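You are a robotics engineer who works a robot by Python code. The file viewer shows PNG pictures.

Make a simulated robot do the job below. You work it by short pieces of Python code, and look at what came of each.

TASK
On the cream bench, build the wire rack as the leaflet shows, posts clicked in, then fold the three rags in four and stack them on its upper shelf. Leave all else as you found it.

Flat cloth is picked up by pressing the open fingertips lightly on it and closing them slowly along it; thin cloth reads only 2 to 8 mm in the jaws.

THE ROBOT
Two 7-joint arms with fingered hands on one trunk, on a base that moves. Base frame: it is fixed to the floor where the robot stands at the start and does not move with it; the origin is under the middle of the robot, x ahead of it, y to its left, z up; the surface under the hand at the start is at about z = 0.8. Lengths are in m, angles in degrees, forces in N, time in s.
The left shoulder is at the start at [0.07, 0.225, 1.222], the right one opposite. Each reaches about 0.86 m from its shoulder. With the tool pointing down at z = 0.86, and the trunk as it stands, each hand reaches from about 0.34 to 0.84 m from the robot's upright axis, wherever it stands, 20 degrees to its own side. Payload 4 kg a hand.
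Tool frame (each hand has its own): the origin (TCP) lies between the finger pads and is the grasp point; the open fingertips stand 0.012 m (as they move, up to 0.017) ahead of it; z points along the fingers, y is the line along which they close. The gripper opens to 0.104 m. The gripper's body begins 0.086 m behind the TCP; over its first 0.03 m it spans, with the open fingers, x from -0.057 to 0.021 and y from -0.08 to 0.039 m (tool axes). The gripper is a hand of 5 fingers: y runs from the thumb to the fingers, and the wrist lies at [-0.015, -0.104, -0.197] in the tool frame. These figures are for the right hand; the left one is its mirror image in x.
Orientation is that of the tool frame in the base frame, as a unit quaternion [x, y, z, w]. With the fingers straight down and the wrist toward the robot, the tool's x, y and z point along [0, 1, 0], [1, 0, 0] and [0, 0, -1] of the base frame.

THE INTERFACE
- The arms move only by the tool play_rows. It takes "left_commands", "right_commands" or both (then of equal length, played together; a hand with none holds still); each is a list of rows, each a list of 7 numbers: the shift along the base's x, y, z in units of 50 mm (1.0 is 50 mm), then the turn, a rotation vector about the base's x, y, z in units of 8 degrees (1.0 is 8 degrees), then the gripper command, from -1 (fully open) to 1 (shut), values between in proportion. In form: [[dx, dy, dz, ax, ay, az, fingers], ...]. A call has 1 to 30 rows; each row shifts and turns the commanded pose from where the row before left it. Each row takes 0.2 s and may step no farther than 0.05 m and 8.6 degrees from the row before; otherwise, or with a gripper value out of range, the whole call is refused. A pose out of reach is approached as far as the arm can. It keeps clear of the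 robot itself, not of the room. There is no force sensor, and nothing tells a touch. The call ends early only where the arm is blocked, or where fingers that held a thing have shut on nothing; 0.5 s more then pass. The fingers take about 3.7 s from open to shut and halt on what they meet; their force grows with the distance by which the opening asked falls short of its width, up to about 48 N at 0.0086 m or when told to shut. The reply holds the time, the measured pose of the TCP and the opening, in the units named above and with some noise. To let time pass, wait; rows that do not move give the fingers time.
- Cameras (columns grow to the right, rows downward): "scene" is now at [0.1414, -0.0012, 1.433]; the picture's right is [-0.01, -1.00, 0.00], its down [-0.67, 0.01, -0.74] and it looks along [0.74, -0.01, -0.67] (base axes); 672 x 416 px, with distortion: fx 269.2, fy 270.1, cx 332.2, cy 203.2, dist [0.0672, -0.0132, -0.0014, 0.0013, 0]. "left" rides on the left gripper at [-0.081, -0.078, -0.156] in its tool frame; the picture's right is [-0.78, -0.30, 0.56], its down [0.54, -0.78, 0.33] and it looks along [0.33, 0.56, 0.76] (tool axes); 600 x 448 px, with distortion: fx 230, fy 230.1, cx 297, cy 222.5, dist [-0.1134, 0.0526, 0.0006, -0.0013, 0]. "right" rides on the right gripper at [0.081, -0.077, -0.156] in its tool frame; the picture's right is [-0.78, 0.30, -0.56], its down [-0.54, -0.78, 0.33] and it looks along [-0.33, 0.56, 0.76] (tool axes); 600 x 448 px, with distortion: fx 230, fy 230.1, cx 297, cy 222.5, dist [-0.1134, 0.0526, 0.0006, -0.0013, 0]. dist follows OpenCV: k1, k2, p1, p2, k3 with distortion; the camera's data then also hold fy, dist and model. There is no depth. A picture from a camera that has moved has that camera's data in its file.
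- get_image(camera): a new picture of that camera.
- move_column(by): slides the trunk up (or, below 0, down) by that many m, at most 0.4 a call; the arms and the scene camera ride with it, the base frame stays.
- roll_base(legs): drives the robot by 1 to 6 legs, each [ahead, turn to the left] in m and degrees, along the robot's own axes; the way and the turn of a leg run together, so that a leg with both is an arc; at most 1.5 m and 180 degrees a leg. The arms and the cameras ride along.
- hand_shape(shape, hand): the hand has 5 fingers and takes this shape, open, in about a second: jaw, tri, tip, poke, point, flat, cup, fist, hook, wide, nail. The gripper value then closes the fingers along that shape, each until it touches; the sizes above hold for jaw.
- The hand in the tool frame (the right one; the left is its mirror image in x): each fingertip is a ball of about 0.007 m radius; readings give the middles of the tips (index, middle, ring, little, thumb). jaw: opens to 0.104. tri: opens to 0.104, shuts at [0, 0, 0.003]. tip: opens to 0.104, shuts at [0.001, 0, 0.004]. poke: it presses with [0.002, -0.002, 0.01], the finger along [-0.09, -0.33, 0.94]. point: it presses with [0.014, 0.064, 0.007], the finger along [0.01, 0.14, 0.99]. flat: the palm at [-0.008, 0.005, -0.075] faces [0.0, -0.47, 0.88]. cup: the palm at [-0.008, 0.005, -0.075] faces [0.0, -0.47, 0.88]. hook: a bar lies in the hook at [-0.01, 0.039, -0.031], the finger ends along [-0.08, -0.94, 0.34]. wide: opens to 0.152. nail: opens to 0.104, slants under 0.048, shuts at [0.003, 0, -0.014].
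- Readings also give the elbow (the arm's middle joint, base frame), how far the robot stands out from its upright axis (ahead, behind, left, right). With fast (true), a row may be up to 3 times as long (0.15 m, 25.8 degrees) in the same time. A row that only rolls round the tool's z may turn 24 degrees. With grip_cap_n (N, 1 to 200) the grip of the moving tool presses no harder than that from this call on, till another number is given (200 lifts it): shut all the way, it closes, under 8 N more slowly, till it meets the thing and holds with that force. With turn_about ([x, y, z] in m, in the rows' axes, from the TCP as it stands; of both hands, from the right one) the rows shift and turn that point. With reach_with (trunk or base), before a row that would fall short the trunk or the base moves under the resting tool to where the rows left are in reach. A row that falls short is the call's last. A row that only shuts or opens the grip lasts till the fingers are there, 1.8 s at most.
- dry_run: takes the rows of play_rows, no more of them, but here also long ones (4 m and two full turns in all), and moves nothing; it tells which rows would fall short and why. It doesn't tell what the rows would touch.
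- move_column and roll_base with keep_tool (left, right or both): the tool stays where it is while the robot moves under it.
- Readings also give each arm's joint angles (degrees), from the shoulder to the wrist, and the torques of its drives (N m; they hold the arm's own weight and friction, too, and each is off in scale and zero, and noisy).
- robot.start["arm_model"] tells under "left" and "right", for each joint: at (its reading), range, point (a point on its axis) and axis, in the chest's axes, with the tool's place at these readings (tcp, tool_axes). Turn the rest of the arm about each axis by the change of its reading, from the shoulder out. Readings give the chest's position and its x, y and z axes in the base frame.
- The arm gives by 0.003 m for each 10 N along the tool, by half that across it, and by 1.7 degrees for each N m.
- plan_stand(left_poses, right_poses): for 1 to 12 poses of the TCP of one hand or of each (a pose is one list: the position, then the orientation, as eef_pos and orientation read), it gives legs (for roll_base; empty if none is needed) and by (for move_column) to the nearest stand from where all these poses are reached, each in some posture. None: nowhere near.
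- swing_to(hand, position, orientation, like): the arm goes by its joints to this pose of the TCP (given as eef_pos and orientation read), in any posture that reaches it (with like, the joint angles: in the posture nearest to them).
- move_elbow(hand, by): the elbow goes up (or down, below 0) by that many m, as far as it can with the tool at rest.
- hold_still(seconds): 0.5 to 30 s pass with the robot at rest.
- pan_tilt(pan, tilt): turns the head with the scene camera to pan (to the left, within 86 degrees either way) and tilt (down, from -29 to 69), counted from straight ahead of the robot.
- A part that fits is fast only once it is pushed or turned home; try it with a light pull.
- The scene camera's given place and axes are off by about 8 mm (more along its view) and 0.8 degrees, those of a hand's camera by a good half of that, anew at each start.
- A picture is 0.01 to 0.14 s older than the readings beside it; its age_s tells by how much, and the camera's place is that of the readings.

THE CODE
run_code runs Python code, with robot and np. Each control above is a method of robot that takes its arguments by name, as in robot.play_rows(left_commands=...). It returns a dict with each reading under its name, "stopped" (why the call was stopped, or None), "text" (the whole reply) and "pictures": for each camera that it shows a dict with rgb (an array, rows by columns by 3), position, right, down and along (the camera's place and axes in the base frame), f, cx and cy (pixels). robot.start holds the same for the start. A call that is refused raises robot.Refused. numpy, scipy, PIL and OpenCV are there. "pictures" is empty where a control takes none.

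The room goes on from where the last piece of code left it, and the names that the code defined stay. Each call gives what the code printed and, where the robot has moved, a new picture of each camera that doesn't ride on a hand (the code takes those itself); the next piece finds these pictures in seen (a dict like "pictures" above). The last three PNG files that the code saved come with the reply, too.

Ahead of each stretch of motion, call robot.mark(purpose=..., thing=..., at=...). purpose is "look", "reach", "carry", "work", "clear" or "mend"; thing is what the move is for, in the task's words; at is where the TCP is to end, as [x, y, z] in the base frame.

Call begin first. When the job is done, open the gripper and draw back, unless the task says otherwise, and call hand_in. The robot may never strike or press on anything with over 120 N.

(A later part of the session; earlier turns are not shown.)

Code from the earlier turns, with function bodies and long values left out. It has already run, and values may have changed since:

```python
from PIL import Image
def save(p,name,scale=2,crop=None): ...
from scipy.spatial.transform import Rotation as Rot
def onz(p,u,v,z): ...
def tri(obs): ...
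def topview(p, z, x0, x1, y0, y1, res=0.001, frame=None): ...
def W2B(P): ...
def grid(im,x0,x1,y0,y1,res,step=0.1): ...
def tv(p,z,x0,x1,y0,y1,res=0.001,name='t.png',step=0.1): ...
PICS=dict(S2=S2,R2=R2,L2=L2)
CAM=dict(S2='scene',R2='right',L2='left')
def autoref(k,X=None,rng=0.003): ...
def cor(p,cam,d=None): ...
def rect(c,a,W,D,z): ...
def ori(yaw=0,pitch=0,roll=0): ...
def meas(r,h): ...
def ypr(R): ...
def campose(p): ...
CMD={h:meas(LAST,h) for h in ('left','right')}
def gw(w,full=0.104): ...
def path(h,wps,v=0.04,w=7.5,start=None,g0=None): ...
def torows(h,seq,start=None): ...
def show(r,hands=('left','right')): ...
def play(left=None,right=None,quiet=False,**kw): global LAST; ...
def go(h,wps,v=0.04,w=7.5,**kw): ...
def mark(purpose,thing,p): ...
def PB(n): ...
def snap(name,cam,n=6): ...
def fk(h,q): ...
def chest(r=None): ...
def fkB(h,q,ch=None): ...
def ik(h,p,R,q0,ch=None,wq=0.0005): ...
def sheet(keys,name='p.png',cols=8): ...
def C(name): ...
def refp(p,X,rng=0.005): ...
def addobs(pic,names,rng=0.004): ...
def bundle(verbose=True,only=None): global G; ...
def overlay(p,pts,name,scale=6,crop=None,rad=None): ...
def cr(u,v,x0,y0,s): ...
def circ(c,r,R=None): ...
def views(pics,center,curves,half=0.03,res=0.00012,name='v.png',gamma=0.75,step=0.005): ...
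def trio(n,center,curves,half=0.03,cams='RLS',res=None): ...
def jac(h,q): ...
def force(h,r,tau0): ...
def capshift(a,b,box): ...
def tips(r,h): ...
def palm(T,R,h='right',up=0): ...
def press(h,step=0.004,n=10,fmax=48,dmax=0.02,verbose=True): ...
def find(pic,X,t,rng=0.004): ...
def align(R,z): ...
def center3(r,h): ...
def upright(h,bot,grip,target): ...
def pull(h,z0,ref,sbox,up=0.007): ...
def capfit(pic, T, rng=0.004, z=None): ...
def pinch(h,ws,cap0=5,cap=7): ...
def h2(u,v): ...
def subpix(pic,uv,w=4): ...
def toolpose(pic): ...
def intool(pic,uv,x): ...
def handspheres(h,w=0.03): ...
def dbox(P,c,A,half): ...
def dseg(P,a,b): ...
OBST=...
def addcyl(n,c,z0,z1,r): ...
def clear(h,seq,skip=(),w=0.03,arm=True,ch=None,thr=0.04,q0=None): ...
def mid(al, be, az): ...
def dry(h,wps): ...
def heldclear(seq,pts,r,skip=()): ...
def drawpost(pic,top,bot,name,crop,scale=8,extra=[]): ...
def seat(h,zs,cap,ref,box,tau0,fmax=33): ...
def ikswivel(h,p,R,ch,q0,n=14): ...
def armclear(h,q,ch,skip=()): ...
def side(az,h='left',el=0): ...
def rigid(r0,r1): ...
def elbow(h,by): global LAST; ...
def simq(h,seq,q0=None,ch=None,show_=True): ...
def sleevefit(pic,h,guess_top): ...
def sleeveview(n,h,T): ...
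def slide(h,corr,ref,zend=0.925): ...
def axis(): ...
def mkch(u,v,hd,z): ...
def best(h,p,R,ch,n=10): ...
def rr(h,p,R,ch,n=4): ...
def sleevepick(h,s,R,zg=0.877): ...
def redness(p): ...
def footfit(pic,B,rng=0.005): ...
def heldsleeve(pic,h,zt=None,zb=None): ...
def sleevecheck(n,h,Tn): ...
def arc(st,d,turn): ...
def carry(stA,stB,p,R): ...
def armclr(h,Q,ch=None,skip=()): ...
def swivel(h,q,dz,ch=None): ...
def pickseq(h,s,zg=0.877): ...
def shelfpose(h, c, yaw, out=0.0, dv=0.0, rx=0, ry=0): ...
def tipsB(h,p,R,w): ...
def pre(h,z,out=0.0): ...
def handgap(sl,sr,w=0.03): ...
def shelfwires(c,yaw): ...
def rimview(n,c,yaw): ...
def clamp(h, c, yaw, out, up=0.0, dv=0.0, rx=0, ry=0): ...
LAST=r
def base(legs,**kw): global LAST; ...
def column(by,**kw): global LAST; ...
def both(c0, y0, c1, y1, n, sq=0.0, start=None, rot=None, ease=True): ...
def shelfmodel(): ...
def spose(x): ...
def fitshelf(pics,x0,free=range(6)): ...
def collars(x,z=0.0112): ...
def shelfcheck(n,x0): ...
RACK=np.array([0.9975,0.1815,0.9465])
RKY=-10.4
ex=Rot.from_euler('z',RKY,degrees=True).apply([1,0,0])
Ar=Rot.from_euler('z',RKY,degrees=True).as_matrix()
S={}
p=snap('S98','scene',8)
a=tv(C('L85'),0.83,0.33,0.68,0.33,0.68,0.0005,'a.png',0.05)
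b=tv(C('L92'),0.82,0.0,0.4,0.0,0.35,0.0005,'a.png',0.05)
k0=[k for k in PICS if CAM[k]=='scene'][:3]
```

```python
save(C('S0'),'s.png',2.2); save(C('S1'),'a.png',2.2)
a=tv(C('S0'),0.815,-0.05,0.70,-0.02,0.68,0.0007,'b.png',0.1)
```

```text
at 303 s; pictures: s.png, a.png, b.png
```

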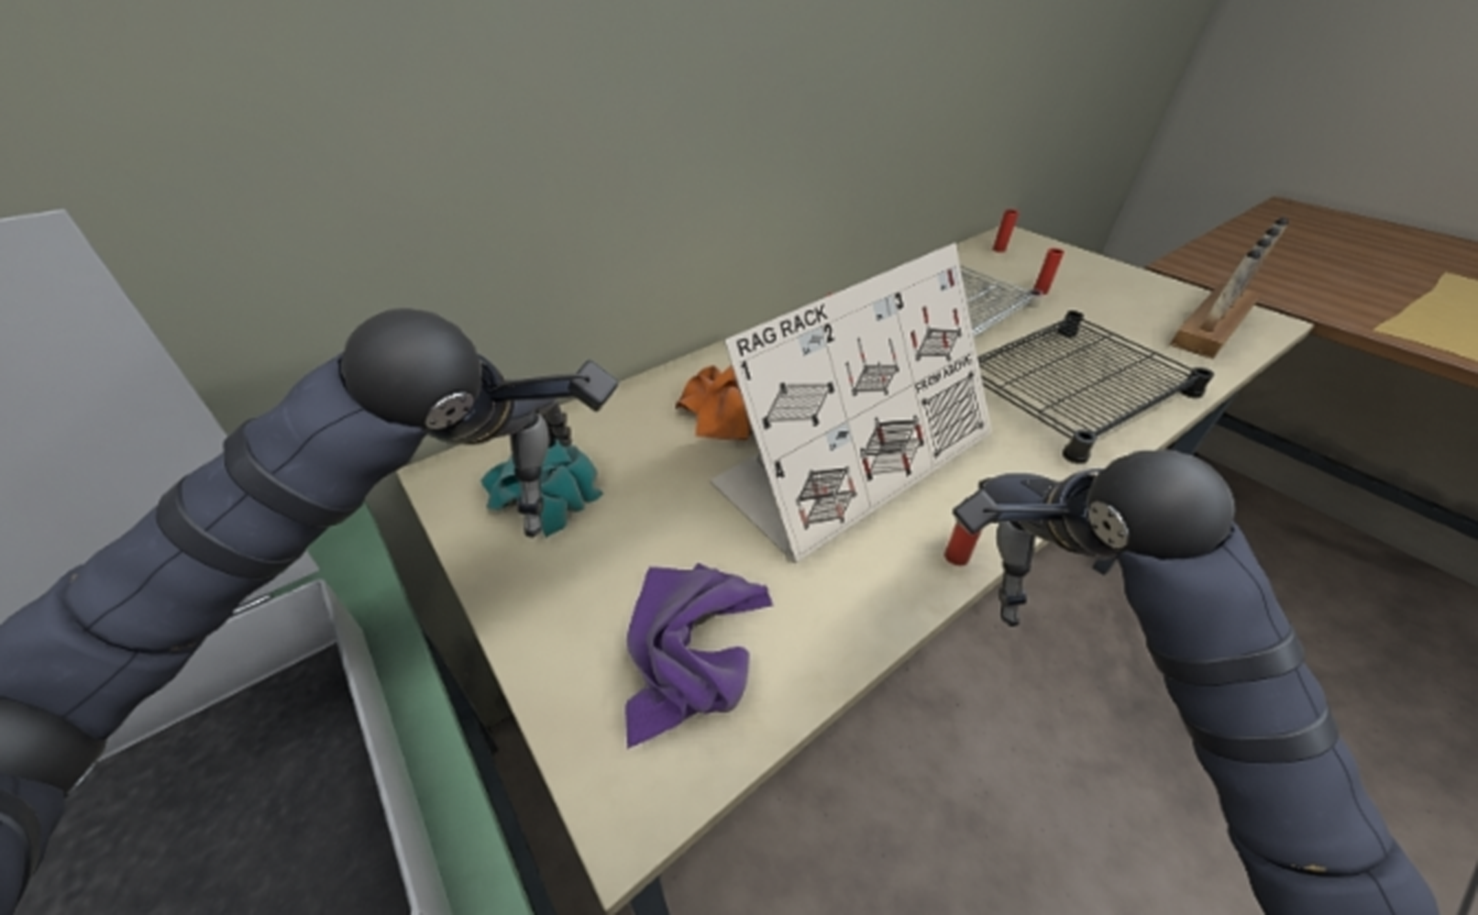

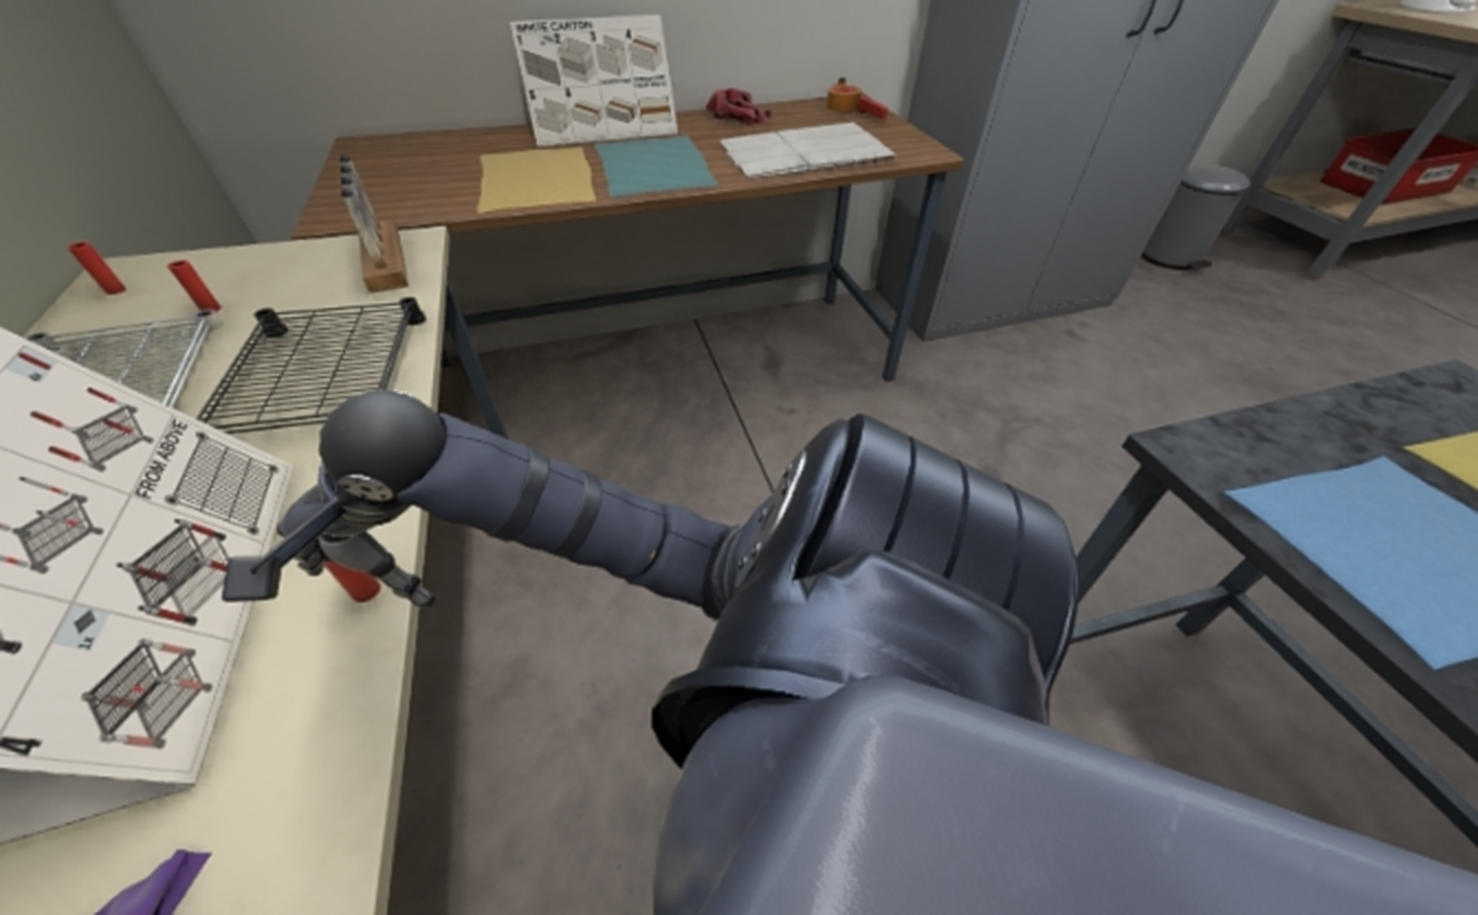

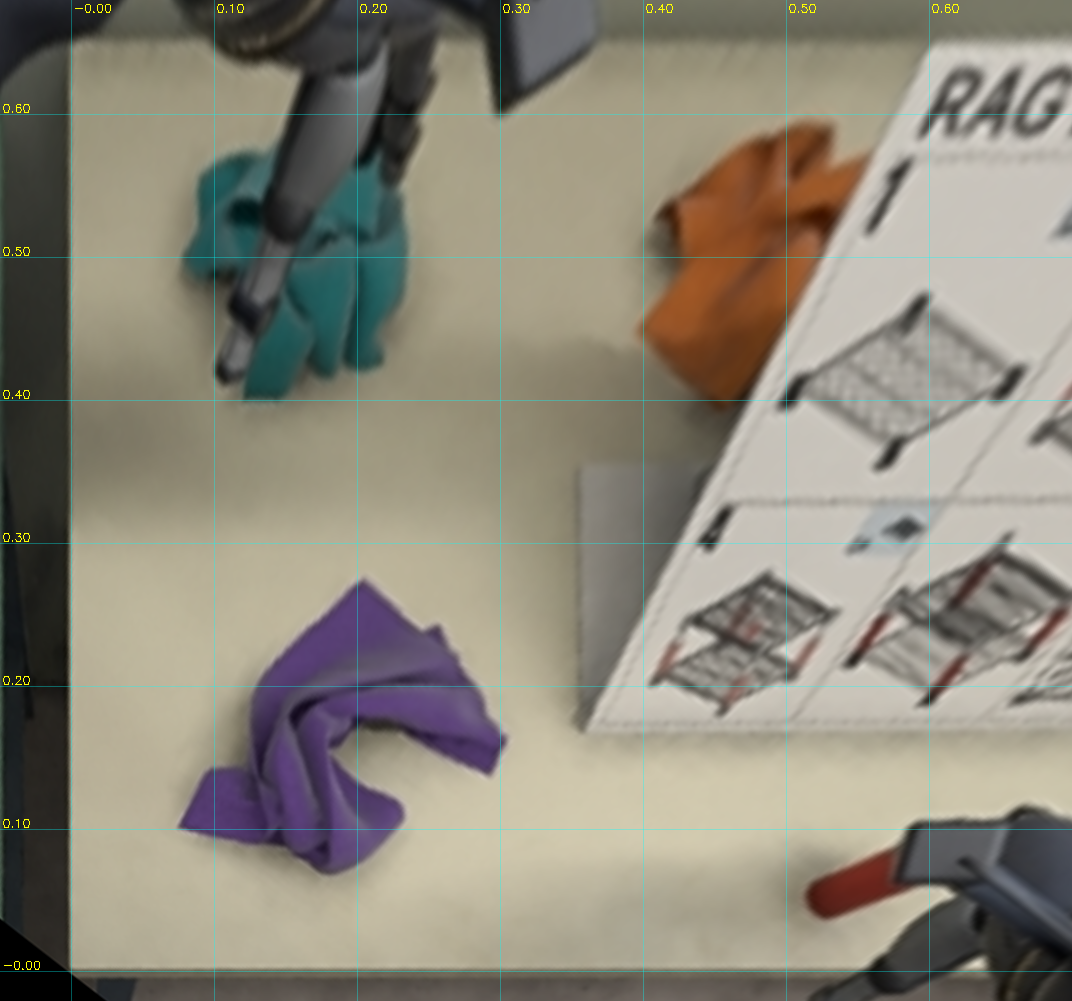

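```python
mark('reach','rags',[0.2,0.2,0.9])
r=base([[0,92.9],[0.80,0],[0.11,-90]])
p=snap('S100','scene',8); save(p,'s.png',2.2)
save(snap('L100','left',3),'l.png',2); save(snap('R100','right',3),'r.png',2)
```

```text
t 315.7 stopped None
left B [0.0121 0.2027 1.099 ] w 0.049 q [28.7, 57.9, -59.2, 117.3, -12.7, -48.2, 79.5] elb [-0.2661 -0.1731  1.272 ]
right B [0.4514 0.192  1.0991] w 0.049 q [59.5, 58.7, -96.4, 117.3, -15.8, -55.6, 99.4] elb [ 0.7274 -0.1398  1.336 ]
base [ 0.2231 -0.3554] hd -1.5 chest z 1.4332
at 316 s; pictures: scene, s.png, l.png, r.png
```

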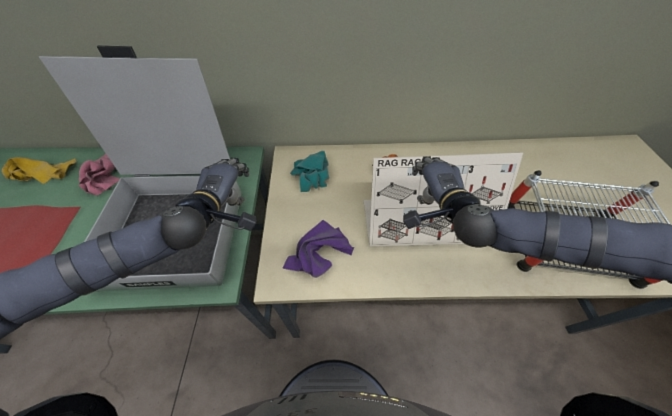

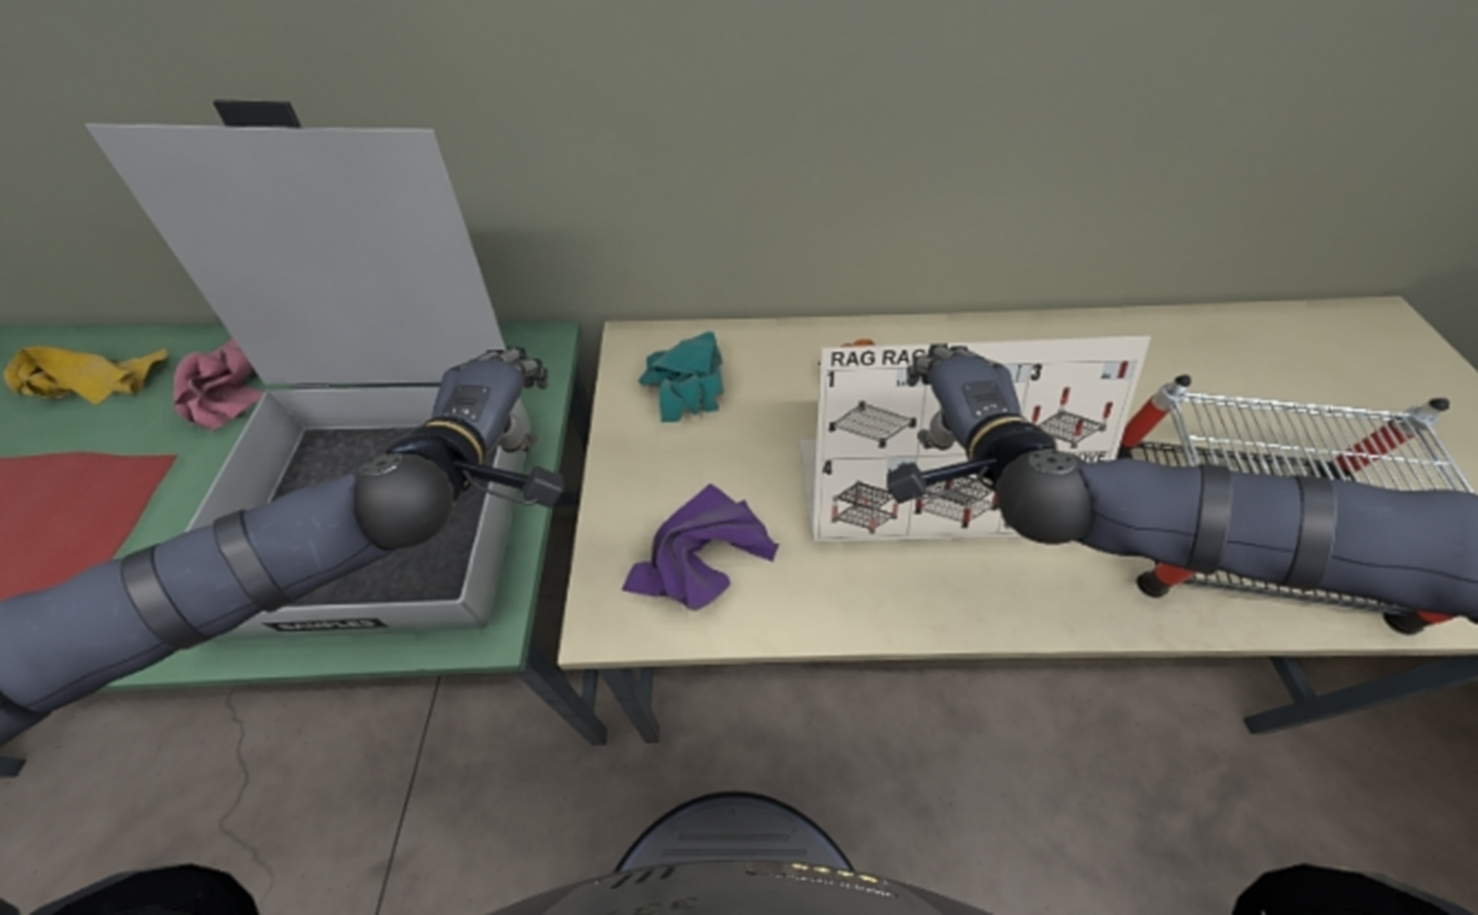

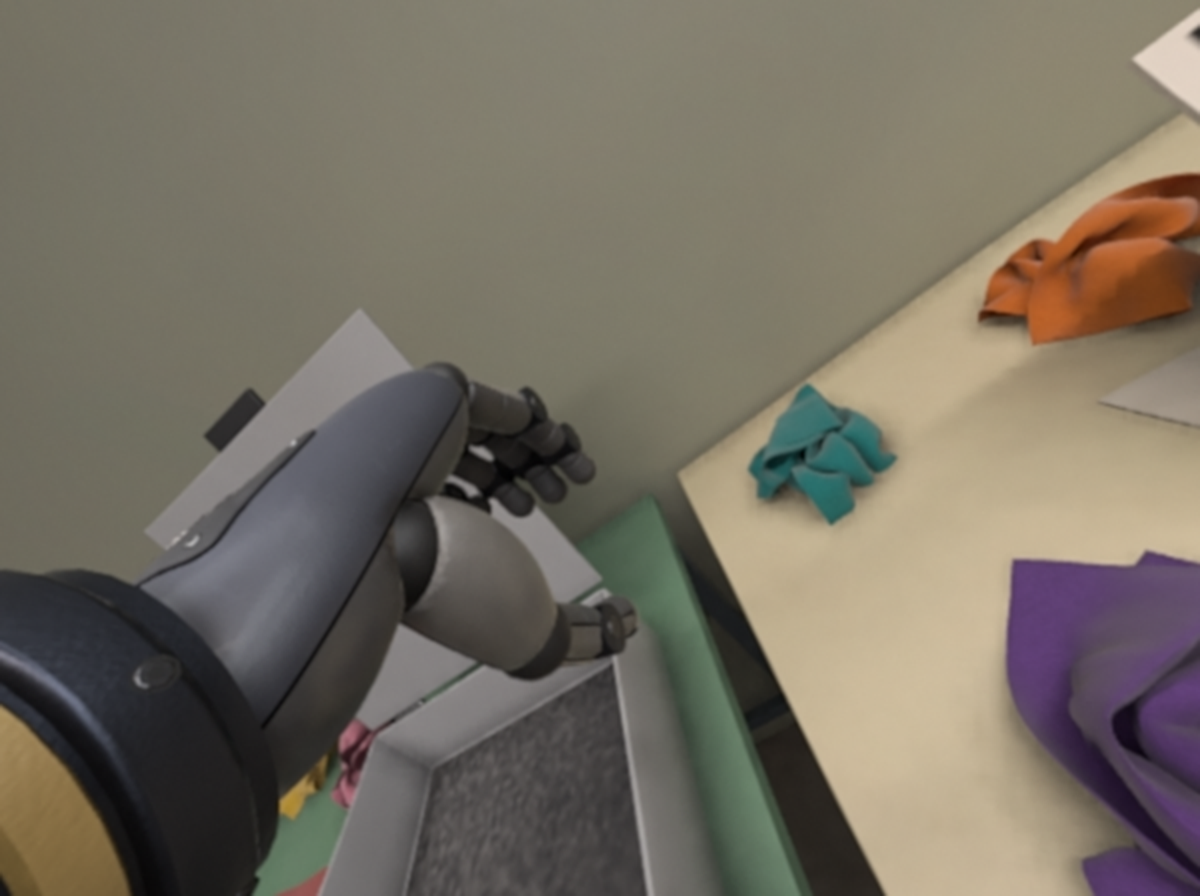

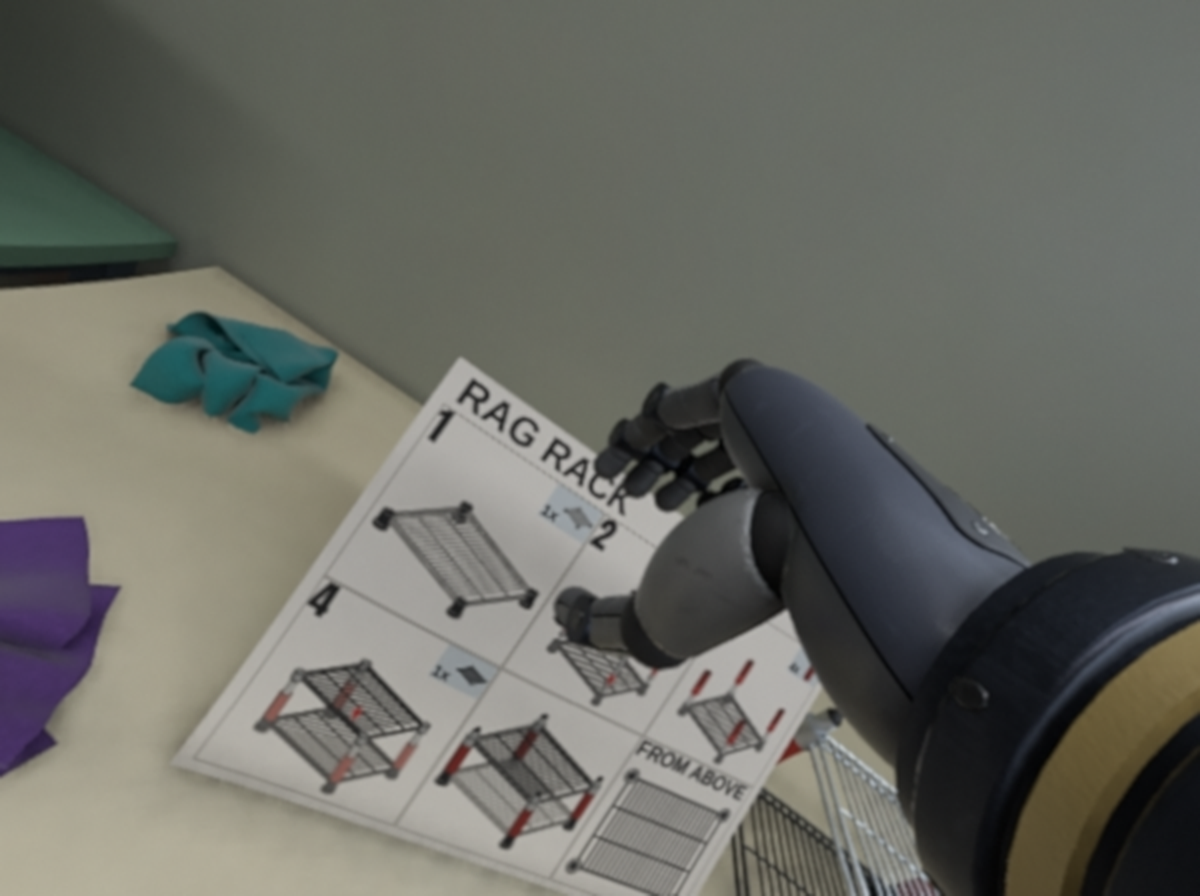

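```python
snap('S100','scene',16)
def gam(im,g=0.6): return np.clip(255*(im/255.)**g,0,255).astype(np.uint8)
def tvs(names,z,u0,u1,v0,v1,res,name='a.png',g=0.65,step=0.05):
    T=[]
    for n in names:
        im=gam(topview(C(n),z,u0,u1,v0,v1,res),g); im=np.ascontiguousarray(grid(im,u0,u1,v0,v1,res,step)) if step else im; T.append(im)
    Image.fromarray(np.hstack(T)).save(name)
tvs(['S100','S0'],0.808,0.04,0.34,0.04,0.31,0.0004,'a.png',step=0.1)
tvs(['L100','R100'],0.808,0.04,0.34,0.04,0.31,0.0004,'b.png',step=0.1)
save(gam(C('S98')['rgb']),'s.png',9,(0,200,110,290))
```

```text
at 316 s; pictures: a.png, b.png, s.png
```

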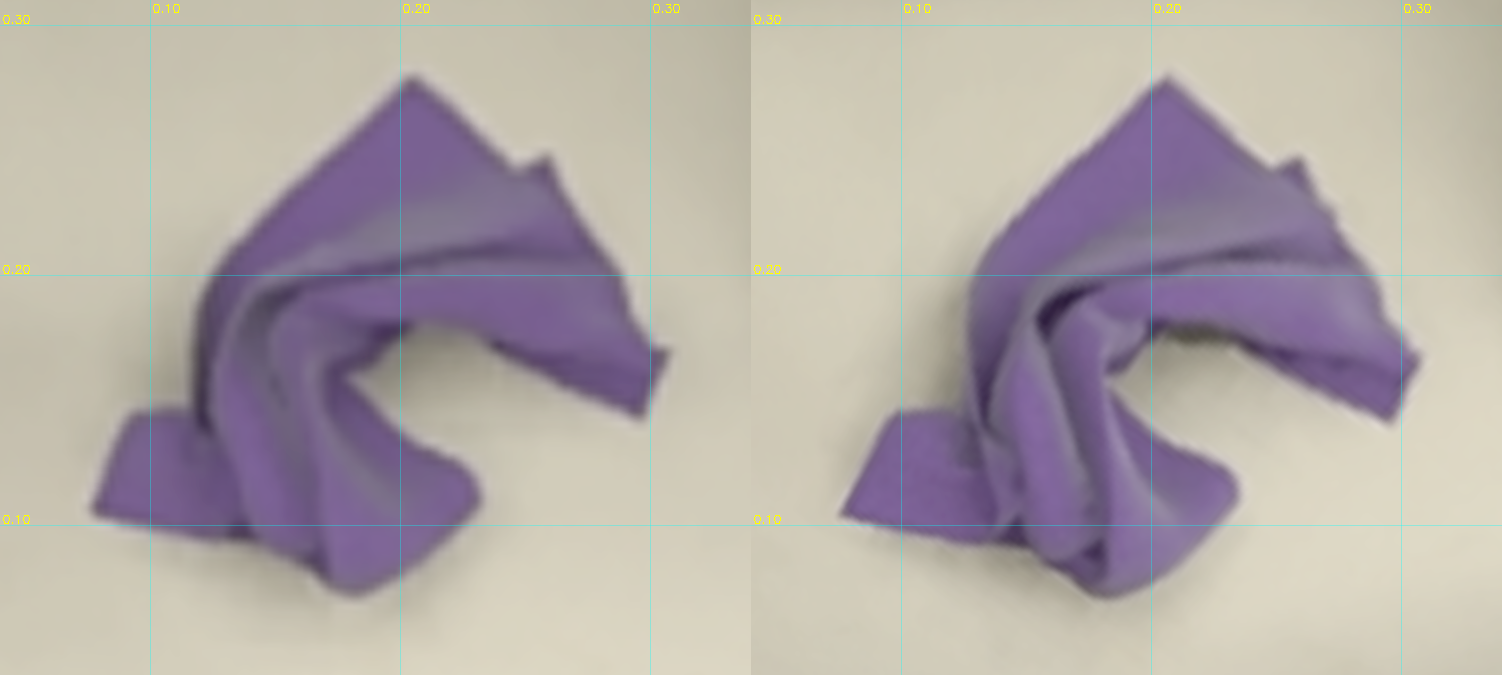

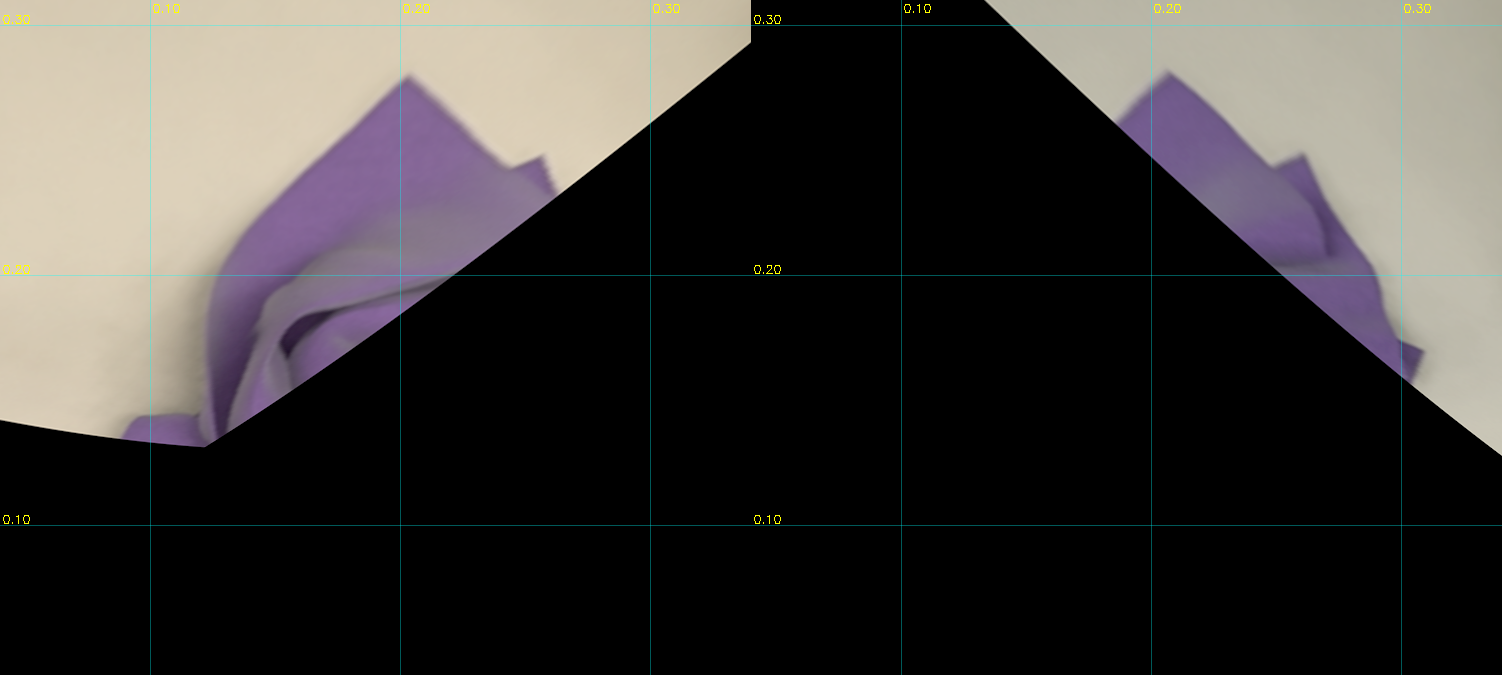

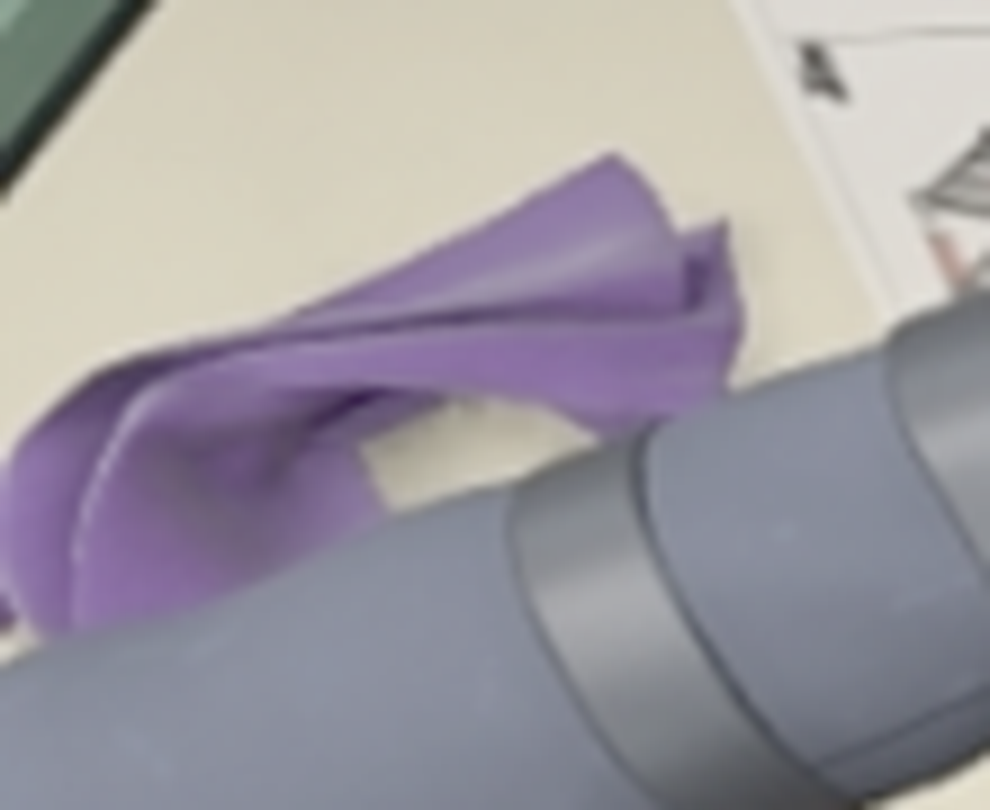

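```python
for k in ['base','holder','s1','s2','s3','s4','kFL','kFR','kNL','kNR']: OBST.pop(k,None)
print([W2B(onz(C('S100'),*uv,z)).round(3) for uv,z in (((461/2.2,602/2.2),0.84),((490/2.2,622/2.2),0.74),((525/2.2,667/2.2),0.74))])
OBST['bin']=lambda P:dbox(P,np.array([-0.33,0.25,0.80]),np.eye(3),np.array([0.22,0.2,0.08]))
st=(*axis(),LAST['chest position'][2]); DZ=-0.13; chB=mkch(*st[:3],st[3]+DZ)
G={'left':(np.array([0.100,0.117,0.812]),ori(27,1.5)),'right':(np.array([0.2015,0.261,0.812]),ori(45,1.5))}
S={h:path(h,[dict(p=G[h][0]+[0,0,0.09-DZ],R=G[h][1],g=gw(0.04),n=9)]) for h in G}
for h in G:
    Q=simq(h,S[h]); armclr(h,Q); clear(h,S[h],arm=False,w=0.04)
    s=path(h,[dict(p=G[h][0],n=3)],start=(G[h][0]+[0,0,0.09],G[h][1])); Q=simq(h,s,Q[-1],chB); armclr(h,Q,chB); clear(h,s,arm=False,w=0.04,skip=('bench',))
print(handgap(S['left'],S['right']))
```

```text
[array([-0.132,  0.081,  0.84 ]), array([-0.128,  0.088,  0.74 ]), array([-0.064,  0.021,  0.74 ])]
q end [  29.   29.  -59.  114.    1. -101.   85.] max step 7.0 min margin 14.0 joint 6 err 0.0 elbow [-0.14 -0.12  1.18]
arm clearance {}
clearance (m,row,sphere of 84): {} q end 
q end [ 24.  28. -63. 102.  -5. -88.  90.] max step 5.0 min margin 18.0 joint 6 err 0.0 elbow [-0.13 -0.14  1.03]
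arm clearance {}
clearance (m,row,sphere of 84): {} q end 
q end [  83.   10. -119.   68.   76.  -23.   27.] max step 26.0 min margin 26.0 joint 3 err 0.0 elbow [0.5  0.03 1.38]
arm clearance {}
clearance (m,row,sphere of 84): {} q end 
q end [  71.    5. -120.   53.   79.  -16.   18.] max step 6.0 min margin 27.0 joint 3 err 0.0 elbow [0.47 0.02 1.19]
arm clearance {}
clearance (m,row,sphere of 84): {} q end 
[0.213 0.177 0.142 0.109 0.076 0.046 0.021 0.008 0.014]
at 316 s; pictures: none, as the robot has not moved
```

```python
G={'left':(np.array([0.100,0.117,0.812]),ori(10,1.5)),'right':(np.array([0.2015,0.261,0.812]),ori(48,1.5))}
mark('reach','purple rag',G['right'][0])
elbow('right',-0.13)
S={h:path(h,[dict(p=G[h][0]+[0,0,0.085-DZ],R=G[h][1],g=gw(0.04),n=9)]) for h in G}
ok=True
for h in G:
    Q=simq(h,S[h]); armclr(h,Q); clear(h,S[h],arm=False,w=0.04)
    s=path(h,[dict(p=G[h][0],n=3)],start=(G[h][0]+[0,0,0.085],G[h][1])); Q=simq(h,s,Q[-1],chB); armclr(h,Q,chB)
hg=handgap(S['left'],S['right']); print(hg)
if hg.min()>0.025:
    r=play(**S)
    if not r['stopped']: column(DZ)
    snap('L101','left',4); snap('R101','right',4); snap('S101','scene',4)
    save(gam(C('L101')['rgb'],0.7),'l.png',2.2); save(gam(C('R101')['rgb'],0.7),'r.png',2.2)
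```

```text
t 317.6 stopped None
  right p [0.4515 0.1915 1.0995] err mm [0. 0. 0.] ypr [ 3.5 29.8 -0.1] w 0.049 q [13.2, 46.0, -37.8, 117.2, -8.4, -48.5, 59.3]
elbow [ 0.6811 -0.2298  1.205 ]
q end [ 31.  36. -63. 116.   7. -87.  76.] max step 5.0 min margin 25.0 joint 4 err 0.0 elbow [-0.18 -0.12  1.2 ]
arm clearance {}
clearance (m,row,sphere of 84): {} q end 
q end [ 26.  35. -67. 105.  -1. -75.  80.] max step 5.0 min margin 31.0 joint 4 err 0.0 elbow [-0.16 -0.14  1.05]
arm clearance {}
q end [ 54.  11. -66.  66.  53. -49.  -2.] max step 10.0 min margin 29.0 joint 4 err 0.0 elbow [ 0.51 -0.03  1.25]
arm clearance {}
clearance (m,row,sphere of 84): {} q end 
q end [ 49.   6. -68.  52.  55. -38. -11.] max step 6.0 min margin 29.0 joint 2 err 0.0 elbow [ 0.48 -0.04  1.09]
arm clearance {}
[0.219 0.188 0.157 0.127 0.098 0.073 0.053 0.042 0.046]
t 320.5 stopped None
  left p [0.1017 0.1149 1.0262] err mm [ 1.7 -2.1 -0.8] ypr [ 9.7  1.6 -0.1] w 0.0395 q [30.7, 36.5, -63.3, 116.7, 6.1, -86.9, 76.3]
  right p [0.2016 0.262  1.0255] err mm [ 0.1  1.  -1.5] ypr [48.1  1.5  0.1] w 0.0399 q [55.1, 11.7, -69.1, 65.4, 55.2, -47.7, -1.7]
t 322.6 stopped None
left B [0.1013 0.1154 0.8974] w 0.0395 q [31.1, 36.6, -63.4, 116.8, 6.4, -87.1, 76.4] elb [-0.1768 -0.1258  1.072 ]
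right B [0.2015 0.2617 0.8965] w 0.0399 q [55.3, 11.9, -69.4, 65.7, 55.3, -47.7, -1.3] elb [ 0.5084 -0.0223  1.123 ]
base [ 0.2231 -0.3554] hd -1.5 chest z 1.3031
at 323 s; pictures: scene, l.png, r.png
```

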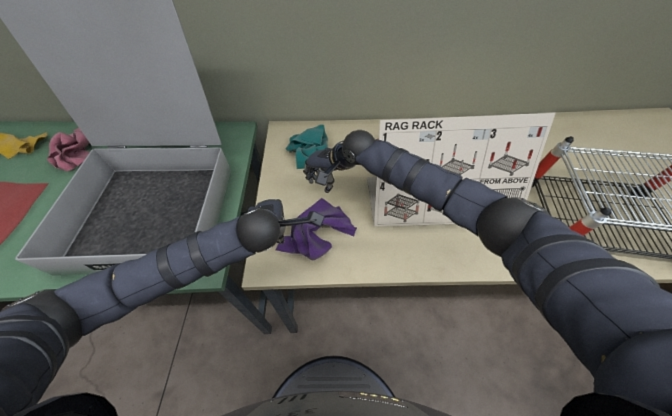

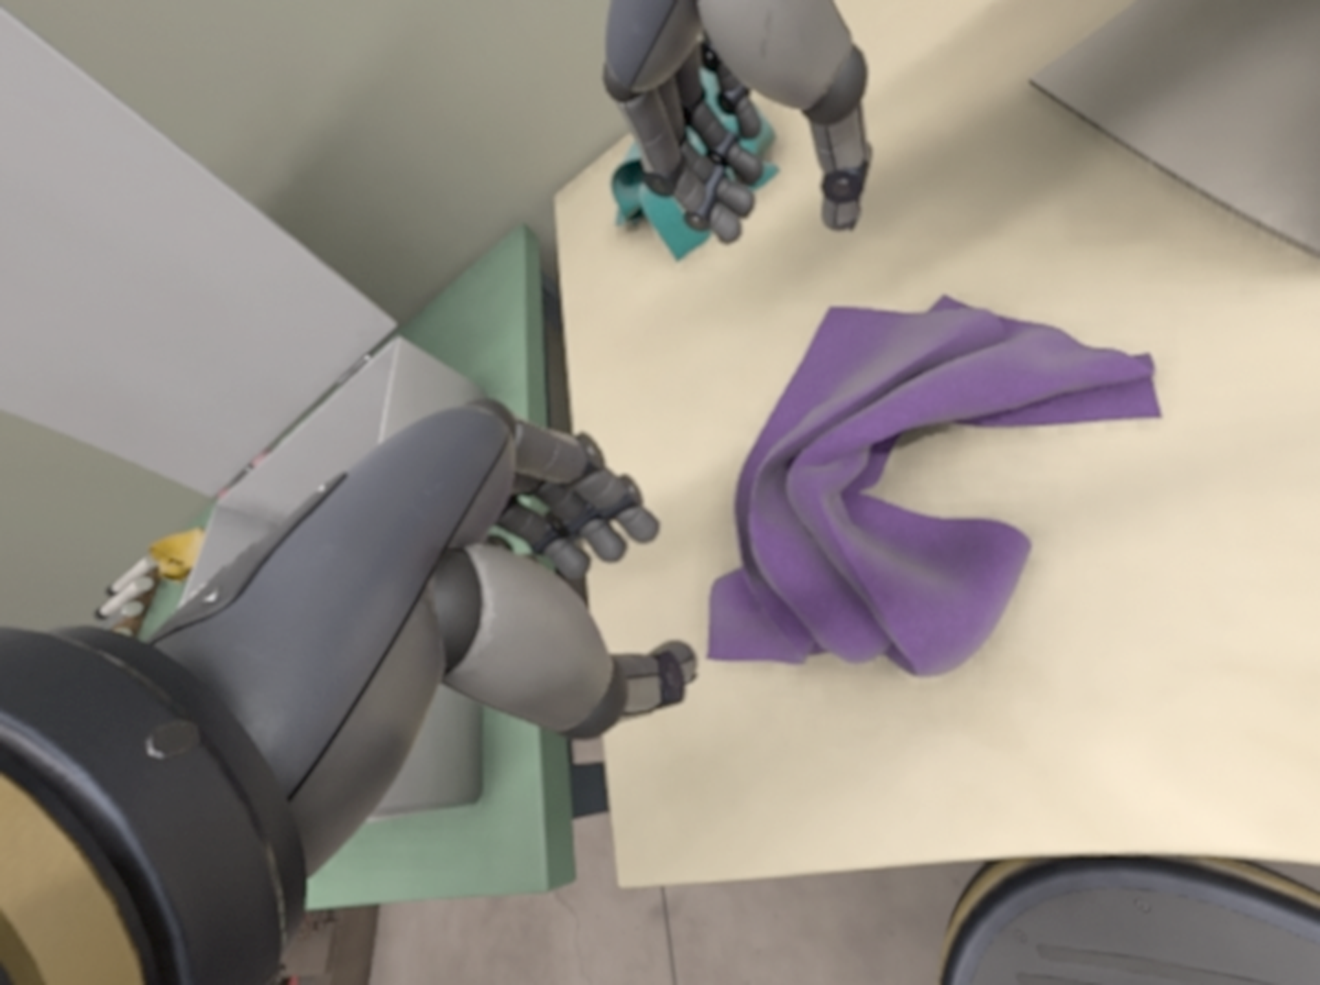

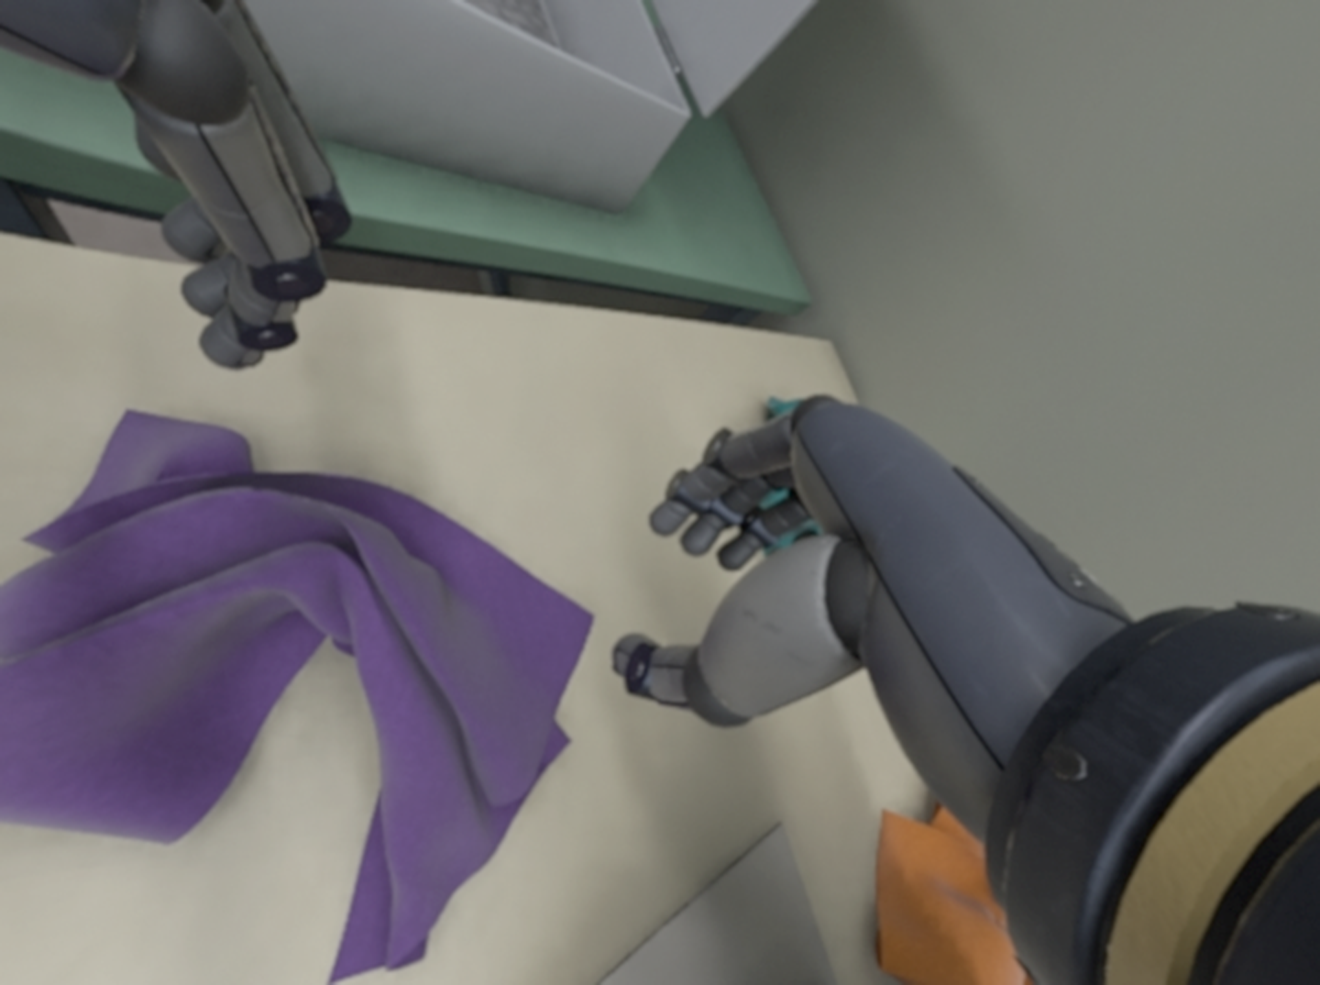

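```python
def T3(*obs):
    X=tri([(C(n),u,v) for n,u,v in obs]); 
    return X
a=Image.fromarray(gam(C('L101')['rgb'],0.6)).crop((305,225,425,325)).resize((840,700),Image.BICUBIC); b=Image.fromarray(gam(C('R101')['rgb'],0.6)).crop((0,175,120,275)).resize((840,700),Image.BICUBIC)
Image.fromarray(np.hstack([np.array(a),np.array(b)])).save('a.png')
tvs(['L101','R101'],0.803,0.05,0.33,0.05,0.30,0.00035,'b.png',step=0.05)
```

```text
at 323 s; pictures: a.png, b.png
```

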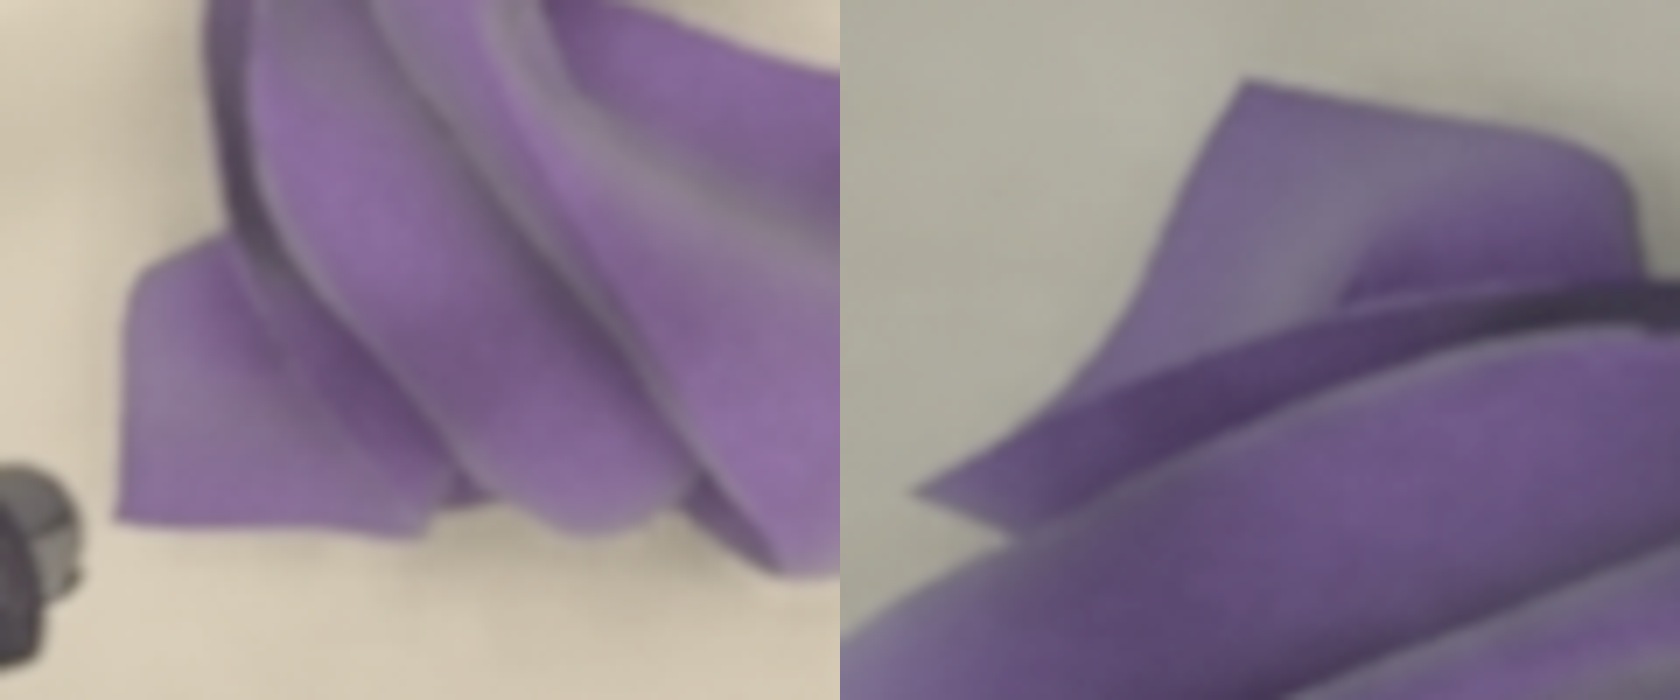

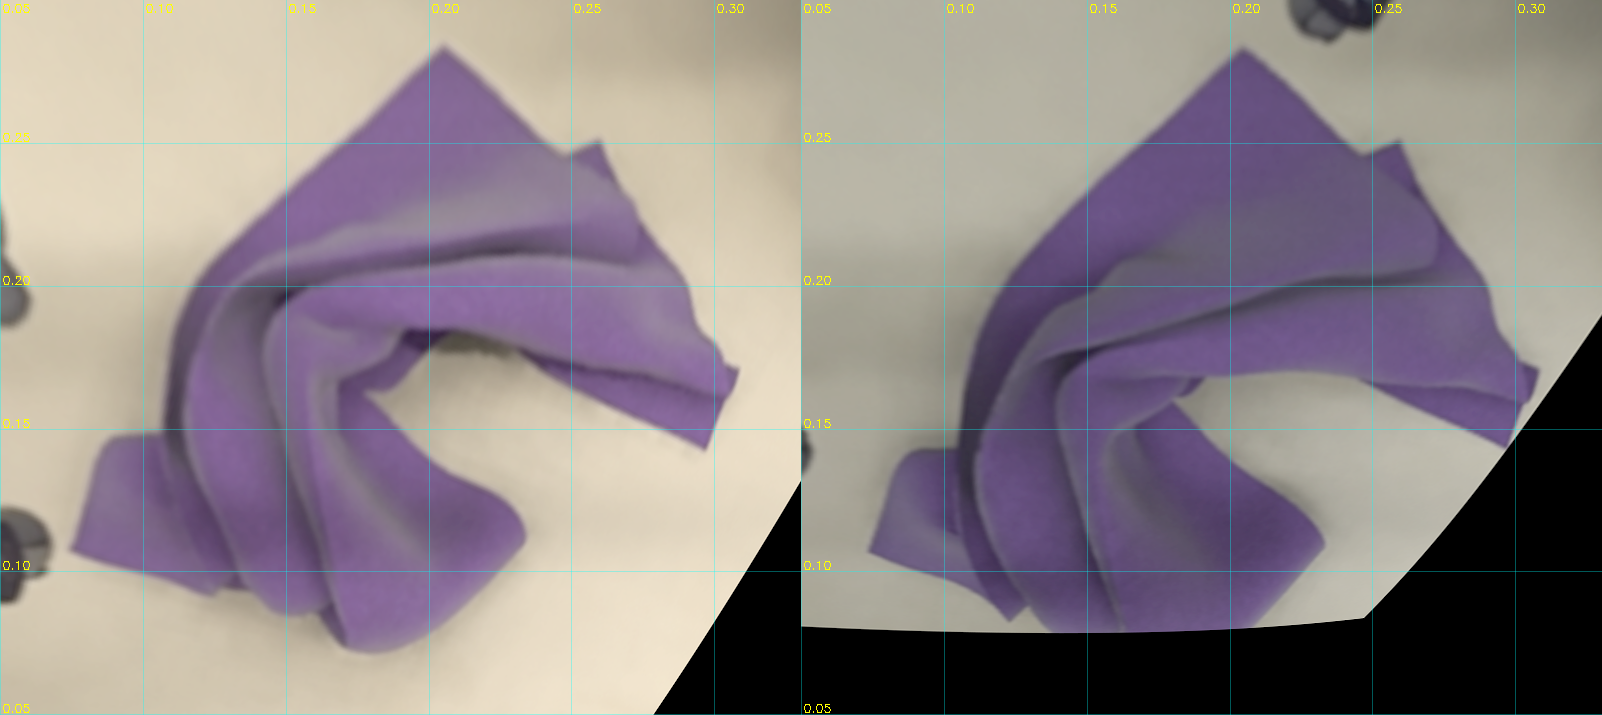

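```python
G={'left':(np.array([0.0935,0.118,0.8095]),ori(-3,1.0)),'right':(np.array([0.2024,0.266,0.8095]),ori(46,1.5))}
def handpics(n,name='a.png',box=(200,170,400,330),s=3.5,g=0.7,hs=('left','right'),k=2):
    T=[]
    for h in hs:
        p=snap(h[0].upper()+str(n),h,k); T.append(np.array(Image.fromarray(gam(p['rgb'],g)).crop(box).resize((int((box[2]-box[0])*s),int((box[3]-box[1])*s)),Image.BICUBIC)))
    im=np.hstack(T); Image.fromarray(im).save(name); return im
TAU={h:np.array(LAST[h+'_joint torques']) for h in CMD}
S={h:path(h,[dict(p=G[h][0]+[0,0,0.04],R=G[h][1],n=2),dict(p=G[h][0]+[0,0,0.012],n=1),dict(p=G[h][0],n=2)]) for h in G}
print(handgap(S['left'],S['right']).min())
r=play(**S); print([tips(r,h) for h in CMD]); i1=handpics(102)
r=play(**{h:path(h,[dict(g=gw(0.018),n=5)]) for h in G},grip_cap_n=20); print([tips(r,h) for h in CMD]); i2=handpics(103)
r=play(**{h:path(h,[dict(g=1,n=4),dict(n=1)]) for h in G}); print([tips(r,h) for h in CMD]); i3=handpics(104)
Image.fromarray(i1).save('a.png'); Image.fromarray(i2).save('b.png'); Image.fromarray(i3).save('c.png')
```

```text
0.059
t 324.0 stopped None
  left p [0.0954 0.116  0.8125] err mm [ 1.9 -2.   3. ] ypr [-3.2  1.  -0.1] w 0.0399 q [27.9, 39.1, -68.1, 105.1, 4.8, -64.2, 69.9]
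  right p [0.2024 0.2669 0.8134] err mm [-0.   0.9  3.9] ypr [45.8  1.9 -0.2] w 0.0403 q [50.3, 5.6, -69.6, 49.4, 55.7, -36.8, -8.9]
[[[-5.8, 27.2, 3.3], [11.0, 26.7, 4.3], [-0.3, -28.7, 3.7]], [[5.7, 27.8, 3.9], [-10.7, 27.2, 3.2], [-0.6, -27.6, 2.7]]]
t 327.3 stopped None
  left p [0.0957 0.1166 0.8119] err mm [ 2.2 -1.4  2.4] ypr [-3.1  1.1 -0.2] w 0.0163 q [27.7, 39.0, -68.1, 105.2, 4.5, -64.2, 70.1]
  right p [0.2026 0.2668 0.8103] err mm [0.2 0.8 0.8] ypr [45.8  1.8 -0.1] w 0.0137 q [50.1, 5.6, -69.6, 49.3, 55.8, -36.5, -9.1]
[[[-6.1, 13.8, 3.3], [10.4, 16.0, 3.8], [0.6, -13.9, 1.5]], [[4.6, 10.9, 3.2], [-10.4, 12.3, 2.9], [0.7, -4.2, -1.0]]]
t 329.9 stopped None
  left p [0.0961 0.1164 0.8122] err mm [ 2.6 -1.6  2.7] ypr [-3.2  1.1 -0.2] w 0.0049 q [27.7, 39.1, -68.1, 105.2, 4.4, -64.1, 70.2]
  right p [0.203  0.2667 0.8106] err mm [0.6 0.7 1.1] ypr [45.8  1.8 -0.1] w 0.008 q [50.1, 5.6, -69.6, 49.3, 55.8, -36.5, -9.0]
[[[-5.3, 10.3, 4.2], [10.7, 3.7, 0.8], [0.9, -0.8, 0.2]], [[5.9, 10.4, 3.0], [-11.4, 9.2, 2.7], [0.4, -4.1, 1.7]]]
at 330 s; pictures: scene, a.png, b.png, c.png
```

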